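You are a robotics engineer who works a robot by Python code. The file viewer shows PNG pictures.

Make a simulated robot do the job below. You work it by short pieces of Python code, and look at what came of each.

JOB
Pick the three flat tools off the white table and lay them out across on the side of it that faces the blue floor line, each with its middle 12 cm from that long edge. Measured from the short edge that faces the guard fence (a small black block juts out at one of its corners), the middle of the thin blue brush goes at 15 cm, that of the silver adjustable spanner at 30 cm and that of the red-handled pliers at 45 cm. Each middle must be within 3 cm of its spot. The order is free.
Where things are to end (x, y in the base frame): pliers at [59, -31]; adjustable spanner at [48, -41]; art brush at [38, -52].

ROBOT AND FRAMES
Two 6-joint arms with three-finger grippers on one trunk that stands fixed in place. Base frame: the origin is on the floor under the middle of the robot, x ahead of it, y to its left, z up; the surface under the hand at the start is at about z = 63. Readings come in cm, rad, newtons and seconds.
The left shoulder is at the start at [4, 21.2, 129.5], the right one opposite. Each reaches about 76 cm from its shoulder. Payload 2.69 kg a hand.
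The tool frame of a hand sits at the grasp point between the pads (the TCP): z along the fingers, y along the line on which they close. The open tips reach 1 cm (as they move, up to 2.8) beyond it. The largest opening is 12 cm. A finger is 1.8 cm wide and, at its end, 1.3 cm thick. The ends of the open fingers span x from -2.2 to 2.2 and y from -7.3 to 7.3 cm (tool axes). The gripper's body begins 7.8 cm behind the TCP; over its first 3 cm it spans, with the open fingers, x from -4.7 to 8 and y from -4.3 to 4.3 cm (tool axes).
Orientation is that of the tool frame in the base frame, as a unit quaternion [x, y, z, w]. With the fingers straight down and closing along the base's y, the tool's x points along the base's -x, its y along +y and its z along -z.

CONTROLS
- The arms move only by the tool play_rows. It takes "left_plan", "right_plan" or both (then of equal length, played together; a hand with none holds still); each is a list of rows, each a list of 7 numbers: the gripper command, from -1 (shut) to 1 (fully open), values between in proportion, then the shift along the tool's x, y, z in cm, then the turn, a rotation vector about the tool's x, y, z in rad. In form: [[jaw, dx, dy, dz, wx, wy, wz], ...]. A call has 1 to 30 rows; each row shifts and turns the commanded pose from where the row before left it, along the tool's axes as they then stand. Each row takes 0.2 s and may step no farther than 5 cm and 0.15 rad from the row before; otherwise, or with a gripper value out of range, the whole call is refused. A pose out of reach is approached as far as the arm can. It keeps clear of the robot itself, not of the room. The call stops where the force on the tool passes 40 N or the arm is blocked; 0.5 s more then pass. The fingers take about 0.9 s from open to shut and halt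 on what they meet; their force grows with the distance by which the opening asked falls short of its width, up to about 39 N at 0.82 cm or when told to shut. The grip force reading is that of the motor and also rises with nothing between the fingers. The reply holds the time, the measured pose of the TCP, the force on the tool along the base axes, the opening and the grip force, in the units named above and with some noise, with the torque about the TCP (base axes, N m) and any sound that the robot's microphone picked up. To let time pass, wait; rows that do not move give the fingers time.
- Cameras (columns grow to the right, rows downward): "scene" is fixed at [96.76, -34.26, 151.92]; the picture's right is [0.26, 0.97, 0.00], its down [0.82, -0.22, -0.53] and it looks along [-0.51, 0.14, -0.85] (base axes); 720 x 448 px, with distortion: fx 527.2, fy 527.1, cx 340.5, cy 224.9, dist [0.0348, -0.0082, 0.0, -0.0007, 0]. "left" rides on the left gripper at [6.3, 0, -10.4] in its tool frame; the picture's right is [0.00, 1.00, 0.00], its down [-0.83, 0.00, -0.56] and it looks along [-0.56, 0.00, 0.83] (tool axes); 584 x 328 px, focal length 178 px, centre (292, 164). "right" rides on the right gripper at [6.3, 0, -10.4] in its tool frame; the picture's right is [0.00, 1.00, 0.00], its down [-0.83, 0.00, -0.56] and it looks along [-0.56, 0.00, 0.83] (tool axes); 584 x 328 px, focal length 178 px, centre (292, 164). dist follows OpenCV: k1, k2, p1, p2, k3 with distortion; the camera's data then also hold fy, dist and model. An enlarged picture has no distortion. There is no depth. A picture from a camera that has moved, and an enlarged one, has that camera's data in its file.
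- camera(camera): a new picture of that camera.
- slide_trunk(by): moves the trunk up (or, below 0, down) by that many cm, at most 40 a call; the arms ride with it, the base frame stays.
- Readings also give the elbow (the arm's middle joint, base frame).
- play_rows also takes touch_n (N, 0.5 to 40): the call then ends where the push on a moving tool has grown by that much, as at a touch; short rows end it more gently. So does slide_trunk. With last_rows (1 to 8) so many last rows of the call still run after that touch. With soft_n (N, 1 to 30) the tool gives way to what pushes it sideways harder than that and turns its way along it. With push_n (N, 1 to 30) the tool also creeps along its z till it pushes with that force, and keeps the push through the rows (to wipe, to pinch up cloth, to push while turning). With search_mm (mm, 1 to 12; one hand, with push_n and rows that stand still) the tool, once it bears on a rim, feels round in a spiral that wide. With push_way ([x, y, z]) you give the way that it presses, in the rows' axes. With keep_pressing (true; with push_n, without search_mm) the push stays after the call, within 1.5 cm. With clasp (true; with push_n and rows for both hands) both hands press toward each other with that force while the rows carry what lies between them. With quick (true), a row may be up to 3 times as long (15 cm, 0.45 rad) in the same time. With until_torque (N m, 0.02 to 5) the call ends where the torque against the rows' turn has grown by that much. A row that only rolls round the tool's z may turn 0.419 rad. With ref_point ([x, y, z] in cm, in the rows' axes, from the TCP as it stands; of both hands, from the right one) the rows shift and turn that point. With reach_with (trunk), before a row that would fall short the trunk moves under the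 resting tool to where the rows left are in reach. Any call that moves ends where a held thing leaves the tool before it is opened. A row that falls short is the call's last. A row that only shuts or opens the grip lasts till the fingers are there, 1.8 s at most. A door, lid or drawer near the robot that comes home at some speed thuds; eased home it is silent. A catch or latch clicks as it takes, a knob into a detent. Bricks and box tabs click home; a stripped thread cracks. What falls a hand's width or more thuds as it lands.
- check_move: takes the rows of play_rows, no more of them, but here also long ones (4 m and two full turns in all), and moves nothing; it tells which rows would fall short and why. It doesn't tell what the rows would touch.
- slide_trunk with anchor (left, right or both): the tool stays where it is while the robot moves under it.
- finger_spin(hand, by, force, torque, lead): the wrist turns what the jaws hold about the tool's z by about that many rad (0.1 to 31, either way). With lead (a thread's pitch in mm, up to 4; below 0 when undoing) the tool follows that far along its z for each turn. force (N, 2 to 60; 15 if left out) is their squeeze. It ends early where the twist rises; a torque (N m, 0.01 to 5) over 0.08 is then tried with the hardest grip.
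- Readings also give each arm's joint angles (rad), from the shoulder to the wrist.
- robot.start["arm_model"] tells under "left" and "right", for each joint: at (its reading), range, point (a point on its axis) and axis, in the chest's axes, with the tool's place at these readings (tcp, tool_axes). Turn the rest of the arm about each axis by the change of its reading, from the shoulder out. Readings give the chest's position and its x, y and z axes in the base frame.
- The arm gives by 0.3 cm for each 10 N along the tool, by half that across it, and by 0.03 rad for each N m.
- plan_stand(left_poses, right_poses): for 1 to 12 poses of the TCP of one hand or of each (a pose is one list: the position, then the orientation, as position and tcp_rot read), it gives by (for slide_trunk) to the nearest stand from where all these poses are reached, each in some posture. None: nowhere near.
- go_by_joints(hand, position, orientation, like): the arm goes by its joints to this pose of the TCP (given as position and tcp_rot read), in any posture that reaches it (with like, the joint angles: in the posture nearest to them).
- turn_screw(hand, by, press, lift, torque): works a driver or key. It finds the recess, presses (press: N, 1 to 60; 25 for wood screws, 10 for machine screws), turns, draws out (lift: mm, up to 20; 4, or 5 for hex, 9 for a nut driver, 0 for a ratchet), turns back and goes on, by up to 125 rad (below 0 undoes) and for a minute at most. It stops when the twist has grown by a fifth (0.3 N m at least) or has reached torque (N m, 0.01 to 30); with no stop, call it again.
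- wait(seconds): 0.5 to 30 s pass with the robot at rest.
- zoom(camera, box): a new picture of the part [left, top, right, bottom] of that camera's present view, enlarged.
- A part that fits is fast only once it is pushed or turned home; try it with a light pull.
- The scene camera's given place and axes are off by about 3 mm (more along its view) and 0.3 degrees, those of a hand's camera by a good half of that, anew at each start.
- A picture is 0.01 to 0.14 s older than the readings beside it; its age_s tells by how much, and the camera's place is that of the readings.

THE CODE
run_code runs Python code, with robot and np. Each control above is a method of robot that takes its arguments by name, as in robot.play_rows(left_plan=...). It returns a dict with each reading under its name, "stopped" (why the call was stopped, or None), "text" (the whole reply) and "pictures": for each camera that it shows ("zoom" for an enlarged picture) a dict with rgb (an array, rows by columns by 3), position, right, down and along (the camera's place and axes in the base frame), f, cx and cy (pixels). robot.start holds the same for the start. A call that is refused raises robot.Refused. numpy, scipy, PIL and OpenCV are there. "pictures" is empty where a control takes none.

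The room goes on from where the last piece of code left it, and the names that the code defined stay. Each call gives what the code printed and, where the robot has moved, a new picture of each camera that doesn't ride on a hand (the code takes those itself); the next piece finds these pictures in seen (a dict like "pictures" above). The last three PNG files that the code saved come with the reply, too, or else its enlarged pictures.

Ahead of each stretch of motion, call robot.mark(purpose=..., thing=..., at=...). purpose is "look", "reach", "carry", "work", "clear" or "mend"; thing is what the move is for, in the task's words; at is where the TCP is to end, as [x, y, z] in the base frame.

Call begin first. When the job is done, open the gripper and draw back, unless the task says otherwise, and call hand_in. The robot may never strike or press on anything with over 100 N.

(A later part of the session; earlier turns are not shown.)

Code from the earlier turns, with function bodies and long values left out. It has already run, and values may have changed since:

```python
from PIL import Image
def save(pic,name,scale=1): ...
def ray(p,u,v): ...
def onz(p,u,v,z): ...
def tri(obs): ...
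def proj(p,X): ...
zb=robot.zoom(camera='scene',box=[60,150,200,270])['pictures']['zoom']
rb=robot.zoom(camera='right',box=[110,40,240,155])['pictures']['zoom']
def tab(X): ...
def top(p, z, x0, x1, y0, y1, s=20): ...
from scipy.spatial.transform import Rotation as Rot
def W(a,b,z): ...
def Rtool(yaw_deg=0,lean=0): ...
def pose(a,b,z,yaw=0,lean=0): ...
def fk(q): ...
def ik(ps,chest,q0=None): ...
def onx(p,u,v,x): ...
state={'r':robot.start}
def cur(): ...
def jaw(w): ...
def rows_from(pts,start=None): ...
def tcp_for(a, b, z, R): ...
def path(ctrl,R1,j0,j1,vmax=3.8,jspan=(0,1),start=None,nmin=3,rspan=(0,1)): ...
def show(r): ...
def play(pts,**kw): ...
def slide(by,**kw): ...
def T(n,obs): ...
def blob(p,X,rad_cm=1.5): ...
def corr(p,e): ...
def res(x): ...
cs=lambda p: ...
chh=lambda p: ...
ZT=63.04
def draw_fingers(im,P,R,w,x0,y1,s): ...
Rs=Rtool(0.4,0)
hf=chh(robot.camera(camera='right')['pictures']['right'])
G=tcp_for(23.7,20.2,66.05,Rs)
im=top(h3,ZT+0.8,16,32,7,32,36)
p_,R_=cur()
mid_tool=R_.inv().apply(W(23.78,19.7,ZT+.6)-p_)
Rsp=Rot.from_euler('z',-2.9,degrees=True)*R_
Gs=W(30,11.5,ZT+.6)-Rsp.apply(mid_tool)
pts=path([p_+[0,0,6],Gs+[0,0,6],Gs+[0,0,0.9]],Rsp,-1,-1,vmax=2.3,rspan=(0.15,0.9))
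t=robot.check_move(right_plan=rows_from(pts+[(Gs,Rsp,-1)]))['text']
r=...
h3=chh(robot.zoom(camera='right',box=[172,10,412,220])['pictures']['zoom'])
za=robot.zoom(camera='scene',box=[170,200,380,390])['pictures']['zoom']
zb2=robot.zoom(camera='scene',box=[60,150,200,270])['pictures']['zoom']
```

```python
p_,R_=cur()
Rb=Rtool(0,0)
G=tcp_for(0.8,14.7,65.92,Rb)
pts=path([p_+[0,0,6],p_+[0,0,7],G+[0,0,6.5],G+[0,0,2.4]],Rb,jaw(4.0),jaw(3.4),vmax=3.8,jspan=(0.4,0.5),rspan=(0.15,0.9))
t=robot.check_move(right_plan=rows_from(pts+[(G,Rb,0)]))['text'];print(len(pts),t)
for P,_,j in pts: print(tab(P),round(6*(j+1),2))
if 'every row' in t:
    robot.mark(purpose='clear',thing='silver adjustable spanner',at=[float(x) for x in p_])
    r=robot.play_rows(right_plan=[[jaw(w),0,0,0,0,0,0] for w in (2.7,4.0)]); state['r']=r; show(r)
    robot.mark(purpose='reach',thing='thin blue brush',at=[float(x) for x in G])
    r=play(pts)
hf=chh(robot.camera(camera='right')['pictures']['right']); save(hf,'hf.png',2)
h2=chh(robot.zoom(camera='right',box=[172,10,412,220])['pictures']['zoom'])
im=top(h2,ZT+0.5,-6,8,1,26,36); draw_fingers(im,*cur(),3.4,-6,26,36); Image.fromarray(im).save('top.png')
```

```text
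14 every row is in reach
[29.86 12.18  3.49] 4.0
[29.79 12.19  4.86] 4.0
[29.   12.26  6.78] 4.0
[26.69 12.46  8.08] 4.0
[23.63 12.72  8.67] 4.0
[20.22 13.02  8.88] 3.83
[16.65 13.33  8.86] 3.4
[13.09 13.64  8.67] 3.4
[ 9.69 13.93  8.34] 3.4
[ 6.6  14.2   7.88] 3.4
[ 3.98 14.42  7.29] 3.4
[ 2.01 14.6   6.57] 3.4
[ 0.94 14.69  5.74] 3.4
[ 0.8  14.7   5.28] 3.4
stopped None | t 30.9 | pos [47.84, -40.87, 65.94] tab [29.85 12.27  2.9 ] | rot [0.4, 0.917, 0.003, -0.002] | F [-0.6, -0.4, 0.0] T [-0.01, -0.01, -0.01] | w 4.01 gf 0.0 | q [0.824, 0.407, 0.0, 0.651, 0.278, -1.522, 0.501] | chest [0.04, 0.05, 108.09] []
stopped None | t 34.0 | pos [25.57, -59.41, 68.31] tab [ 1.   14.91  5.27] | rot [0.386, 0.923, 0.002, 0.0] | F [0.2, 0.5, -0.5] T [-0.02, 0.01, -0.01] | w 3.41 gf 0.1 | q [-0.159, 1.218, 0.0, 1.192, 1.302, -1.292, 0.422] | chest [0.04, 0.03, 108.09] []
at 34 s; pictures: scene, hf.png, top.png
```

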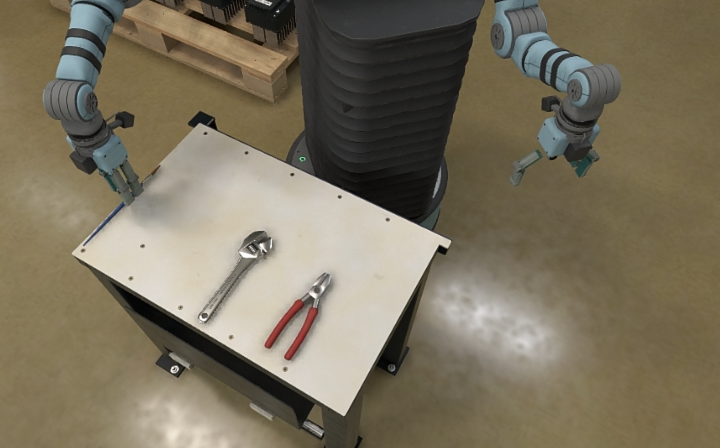

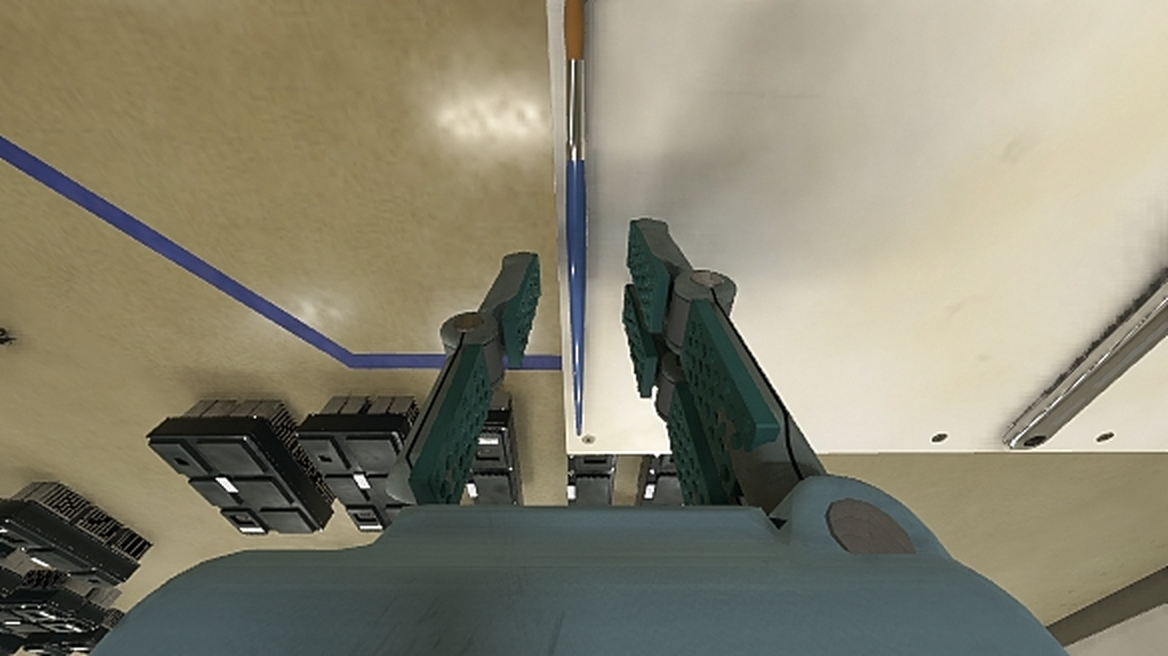

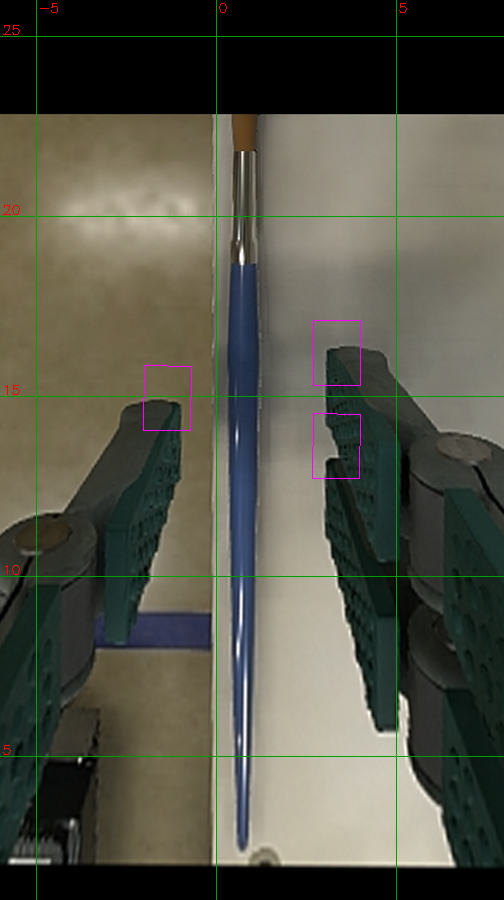

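```python
G=tcp_for(0.88,14.9,65.92,Rb)
robot.mark(purpose='reach',thing='thin blue brush',at=[float(x) for x in G])
p_,R_=cur()
r=play(path([G],R_,jaw(3.4),jaw(2.6),vmax=0.8,jspan=(0,0.4)),touch_n=4)
JB=jaw(0.3)
if r['stopped'] is None:
    rows=[[j,0,0,0,0,0,0] for j in (jaw(1.9),jaw(1.3),jaw(0.8),JB,JB)]
    r=robot.play_rows(right_plan=rows); state['r']=r; show(r)
h3=chh(robot.zoom(camera='right',box=[192,70,392,235])['pictures']['zoom']); save(h3,'h3.png',2)
im=top(h3,ZT+0.45,-6,8,1,22,36); draw_fingers(im,*cur(),r['right_width'],-6,22,36); Image.fromarray(im).save('top.png')
za=robot.zoom(camera='scene',box=[70,155,180,260])['pictures']['zoom']; save(za,'za.png')
```

```text
stopped None | t 35.6 | pos [25.56, -59.7, 65.93] tab [ 0.78 14.71  2.89] | rot [0.386, 0.923, -0.001, 0.001] | F [-0.3, 0.0, 0.6] T [0.02, -0.01, 0.01] | w 2.53 gf 0.0 | q [-0.07, 1.121, 0.0, 1.101, 1.19, -1.307, 0.358] | chest [0.03, 0.04, 108.09] []
stopped None | t 37.1 | pos [25.6, -59.68, 65.96] tab [ 0.83 14.7   2.92] | rot [0.386, 0.923, -0.001, 0.0] | F [-0.5, 0.0, 0.8] T [-0.02, -0.01, 0.01] | w 0.93 gf 26.2 | q [-0.066, 1.119, 0.0, 1.098, 1.19, -1.309, 0.356] | chest [0.02, 0.05, 108.09] []
at 37 s; pictures: scene, h3.png, top.png, za.png
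```

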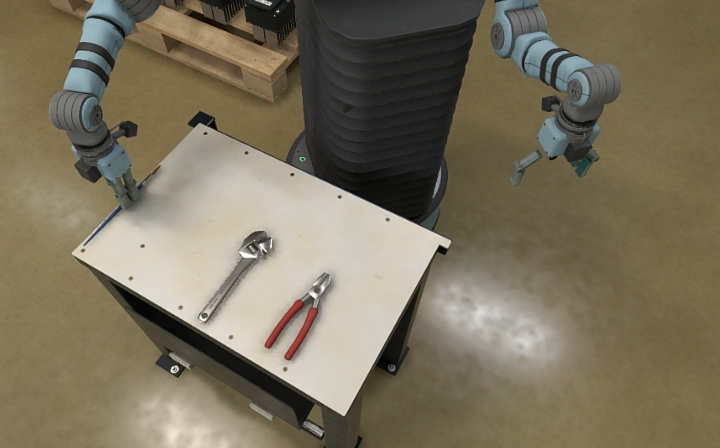

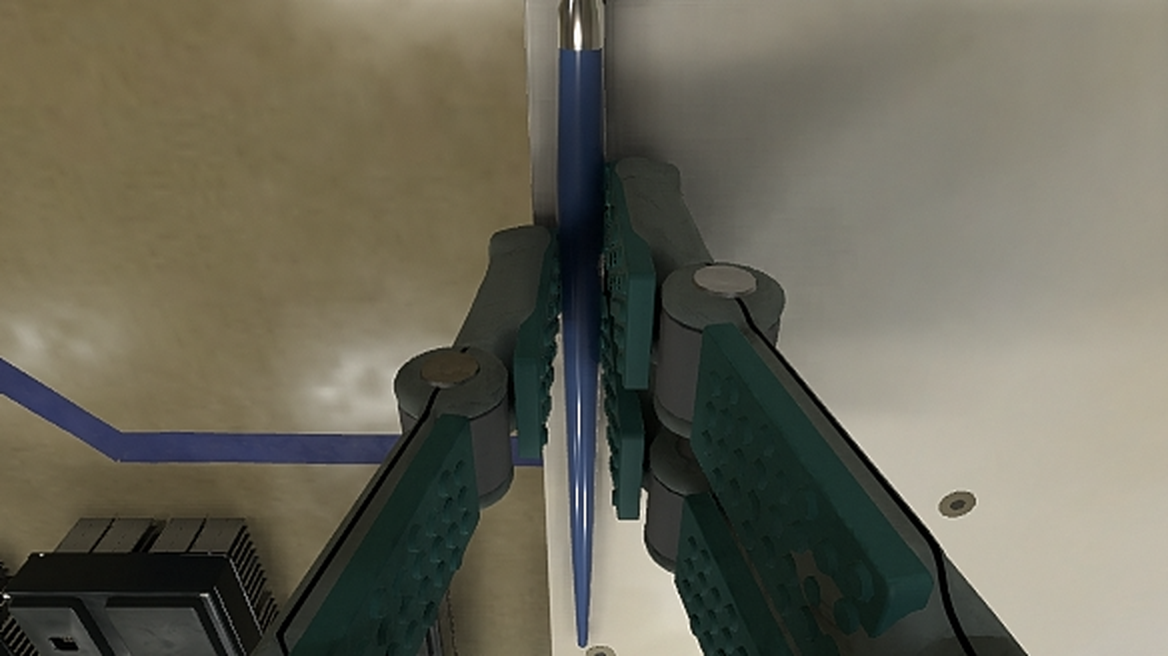

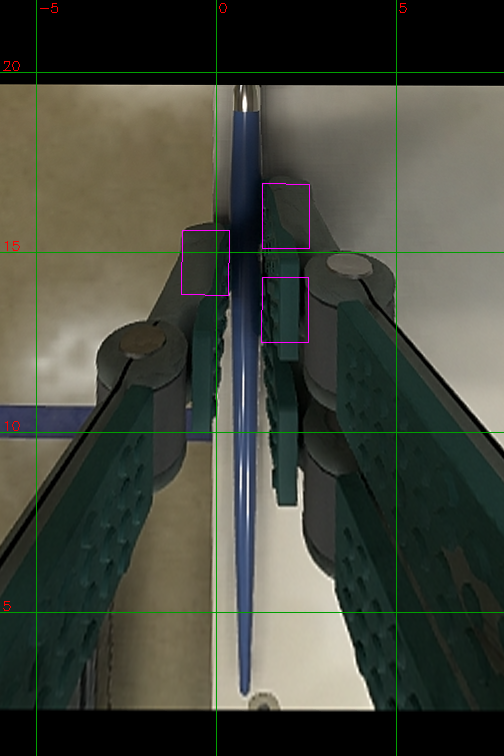

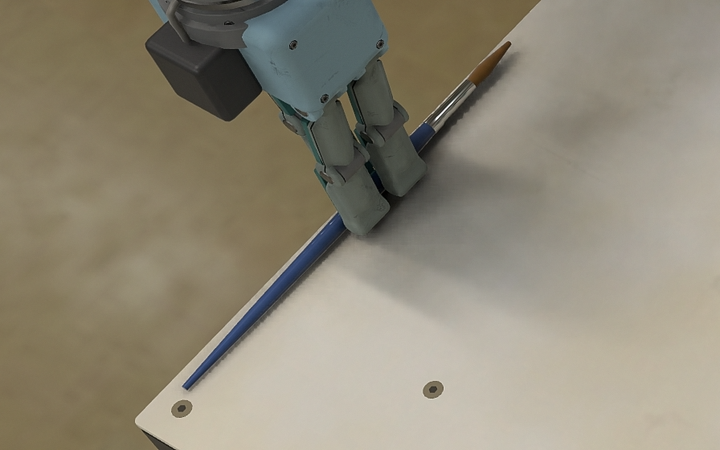

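```python
p_,R_=cur()
Gb=W(15.0,12.9,65.93)
pts=path([p_+[0,0,5],Gb+[0,0,6],Gb+[0,0,0.8]],Rb,JB,JB,vmax=2.5,rspan=(0.15,0.9))
t=robot.check_move(right_plan=rows_from(pts+[(Gb,Rb,JB)]))['text'];print(len(pts),t)
if 'every row' in t:
    robot.mark(purpose='carry',thing='thin blue brush',at=[float(x) for x in Gb])
    r=play(pts)
    if r['stopped'] is None and r['right_width']>0.7:
        st=(pts[-1][0],Rb)
        r=robot.play_rows(right_plan=rows_from(path([Gb-[0,0,0.03]],Rb,JB,JB,vmax=0.45,start=st),start=st),touch_n=2.5); state['r']=r; show(r)
h3=chh(robot.zoom(camera='right',box=[192,70,392,235])['pictures']['zoom']); save(h3,'h3.png',2)
za=robot.zoom(camera='scene',box=[120,185,240,300])['pictures']['zoom']; save(za,'za.png')
Image.fromarray(top(cs(za),ZT+.45,8,22,-1,26,28)).save('top.png')
```

```text
11 every row is in reach
stopped None | t 39.6 | pos [36.75, -50.74, 66.81] tab [15.03 13.14  3.77] | rot [0.381, 0.924, -0.002, -0.001] | F [0.1, 0.0, -0.4] T [0.02, 0.01, 0.02] | w 0.93 gf 24.7 | q [0.386, 0.773, 0.0, 1.121, 0.7, -1.623, 0.475] | chest [0.03, 0.04, 108.09] []
stopped None | t 40.6 | pos [36.73, -50.93, 66.03] tab [14.88 13.02  2.99] | rot [0.381, 0.924, -0.002, 0.0] | F [-1.1, -0.2, 0.6] T [0.0, -0.01, -0.01] | w 0.93 gf 24.9 | q [0.393, 0.761, 0.0, 1.084, 0.686, -1.597, 0.456] | chest [0.02, 0.05, 108.1] []
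at 41 s; pictures: scene, h3.png, za.png, top.png
```

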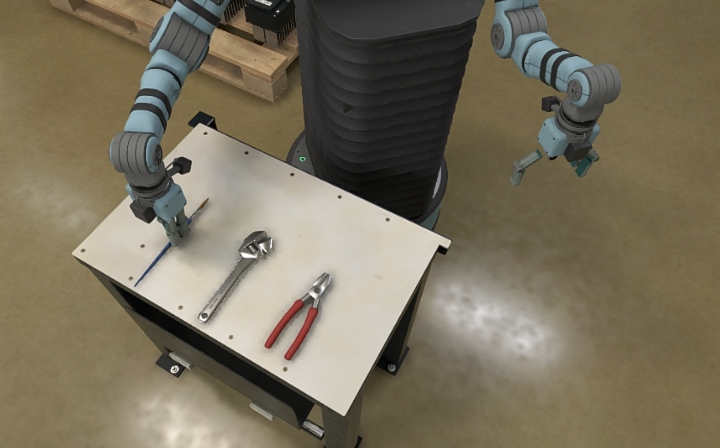

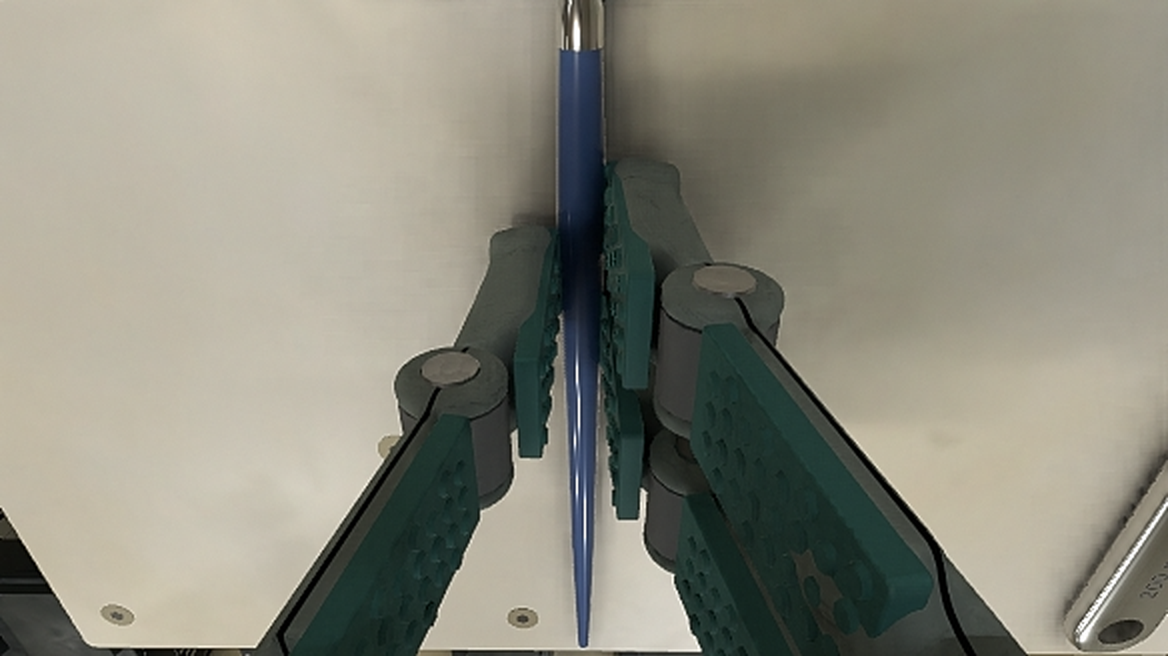

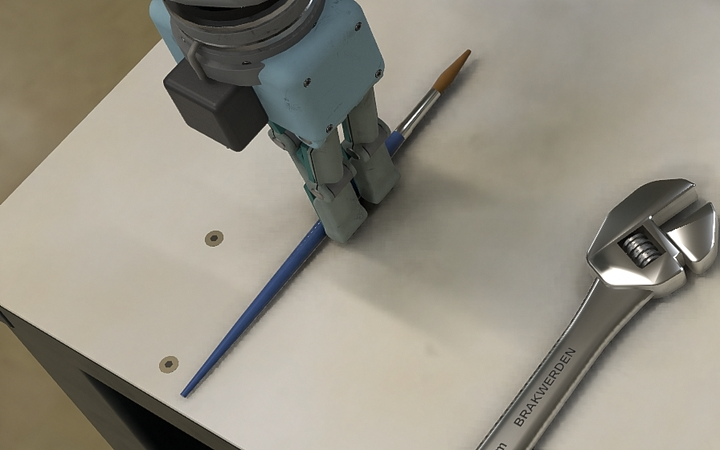

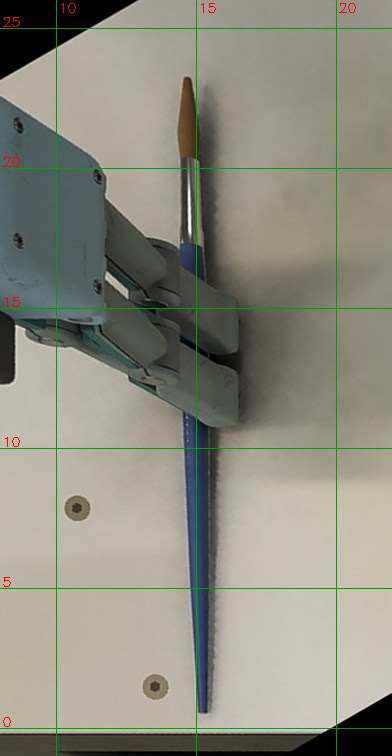

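```python
p_,R_=cur()
robot.mark(purpose='clear',thing='thin blue brush',at=[float(x) for x in p_+[0,0,21]])
pts=[(p_,R_,jaw(w)) for w in (1.25,1.8,2.6)]+path([p_+[0,0,7]],R_,jaw(2.6),1,vmax=2.2)
r=play(pts)
if r['stopped'] is None: r=slide(14)
za=robot.zoom(camera='scene',box=[110,180,380,390])['pictures']['zoom']; save(za,'za.png',1.5)
Image.fromarray(top(cs(za),ZT+.5,8,54,-2,27,28)).save('top.png')
hf=chh(robot.camera(camera='right')['pictures']['right']); save(hf,'hf.png',2)
```

```text
stopped None | t 43.3 | pos [36.79, -50.8, 72.97] tab [15.02 13.07  9.93] | rot [0.381, 0.924, -0.002, 0.0] | F [0.5, 0.2, -0.1] T [0.01, -0.01, 0.01] | w 12.01 gf 0.1 | q [0.403, 0.873, 0.0, 1.29, 0.801, -1.785, 0.564] | chest [0.02, 0.04, 108.09] []
stopped None | t 45.6 | pos [36.73, -50.8, 86.66] tab [14.97 13.11 23.62] | rot [0.381, 0.924, -0.002, -0.001] | F [0.3, -0.3, 0.0] T [-0.01, -0.06, 0.02] | w 12.01 gf 0.0 | q [0.403, 0.869, 0.0, 1.286, 0.799, -1.784, 0.56] | chest [0.03, -0.05, 121.95] []
at 46 s; pictures: scene, za.png, top.png, hf.png
```

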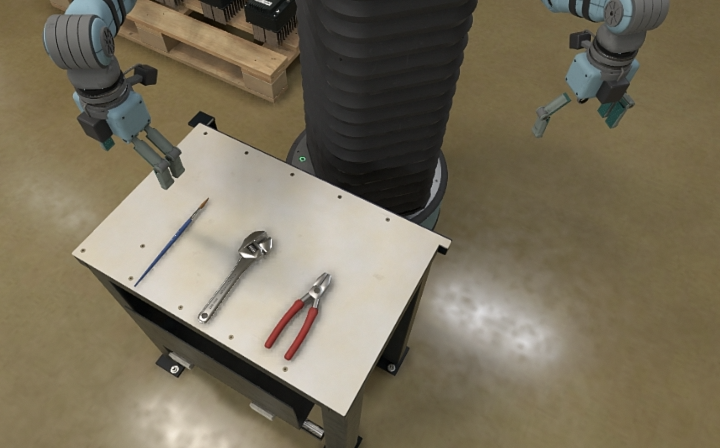

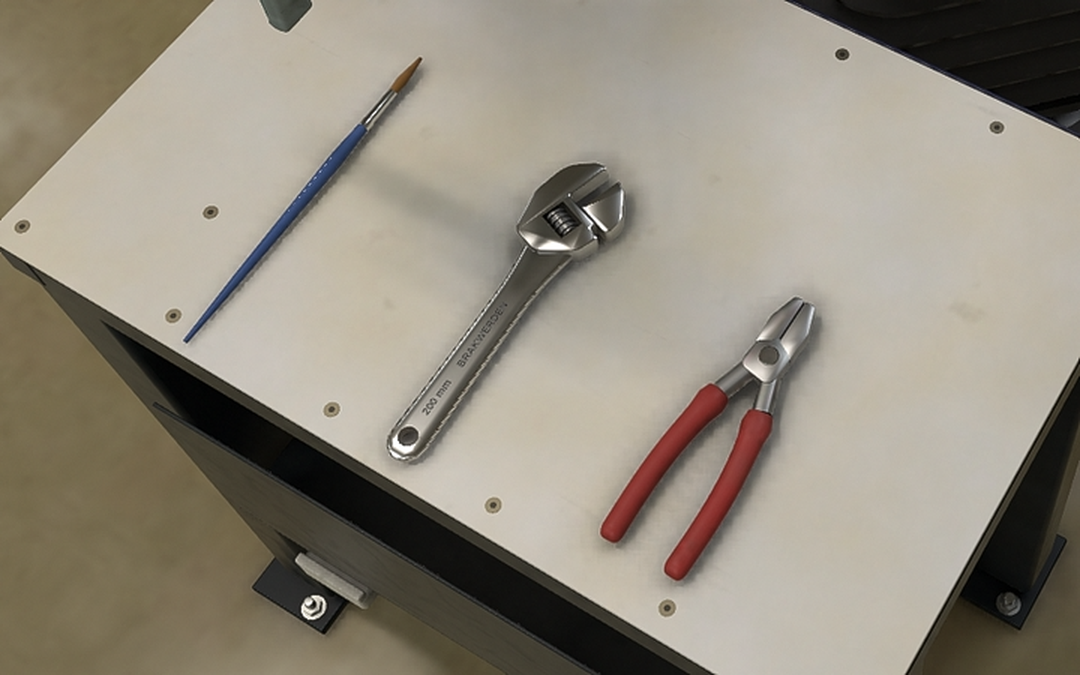

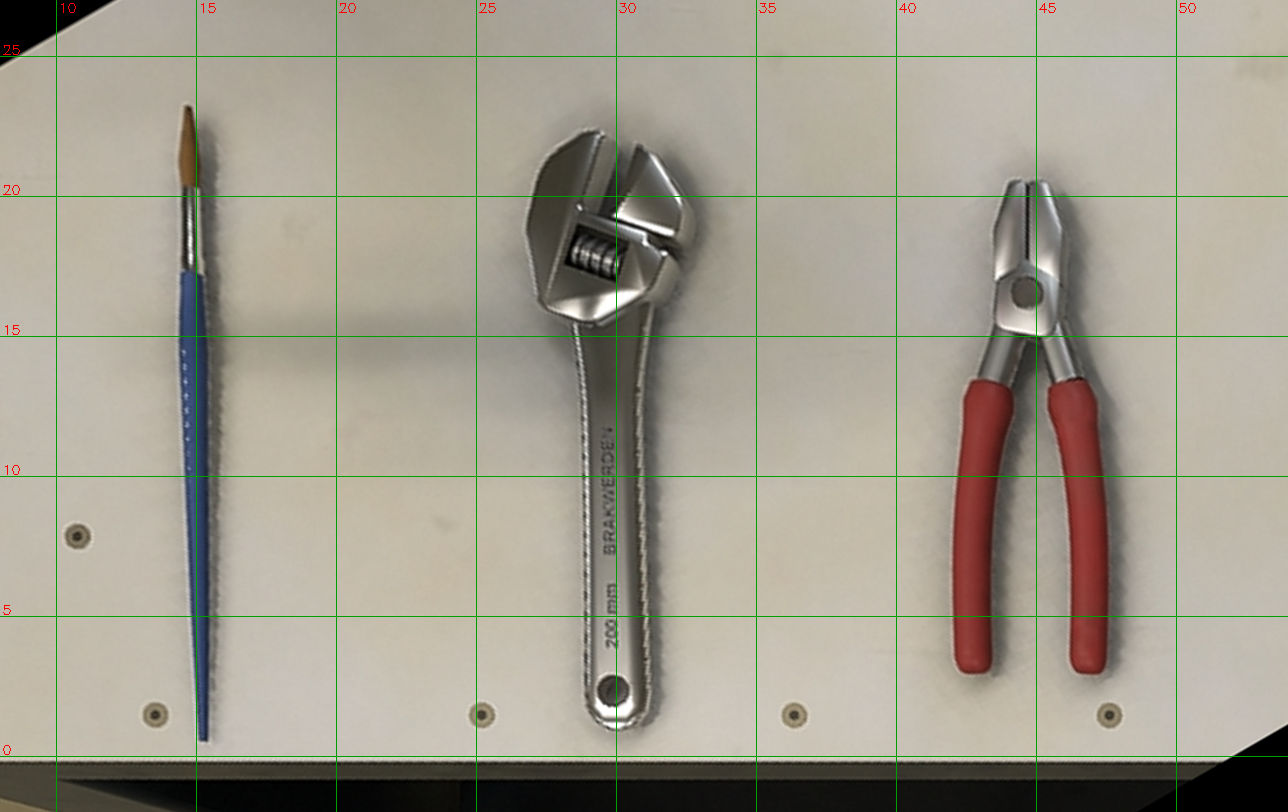

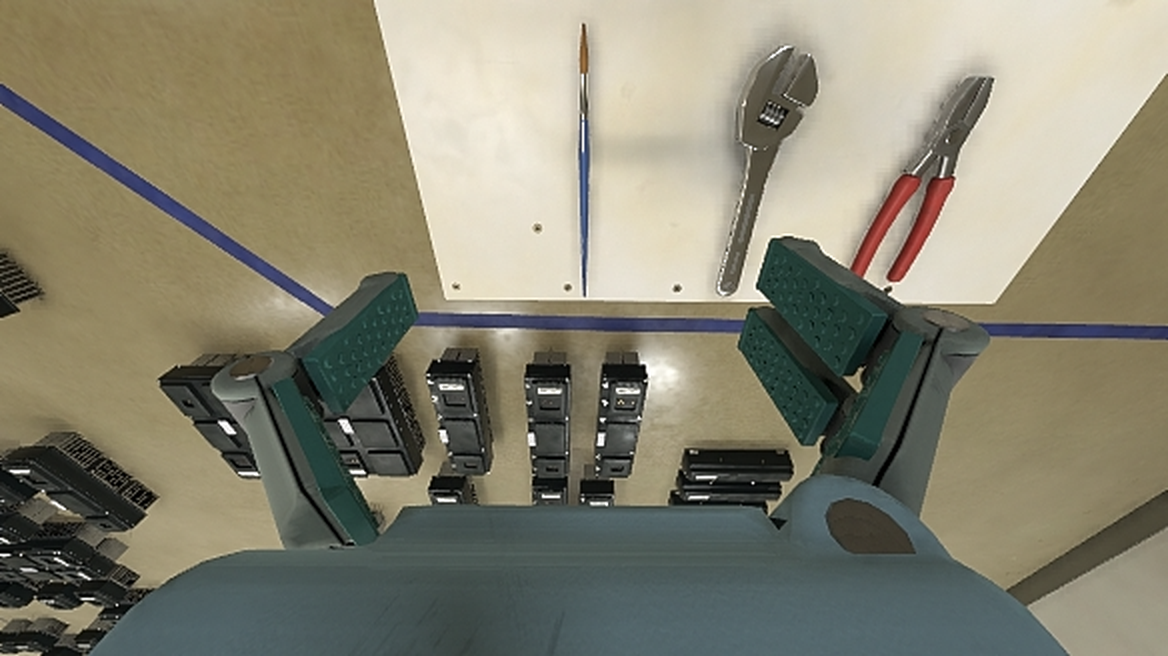

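Request:
hand_in()

```text
Handed in.
```

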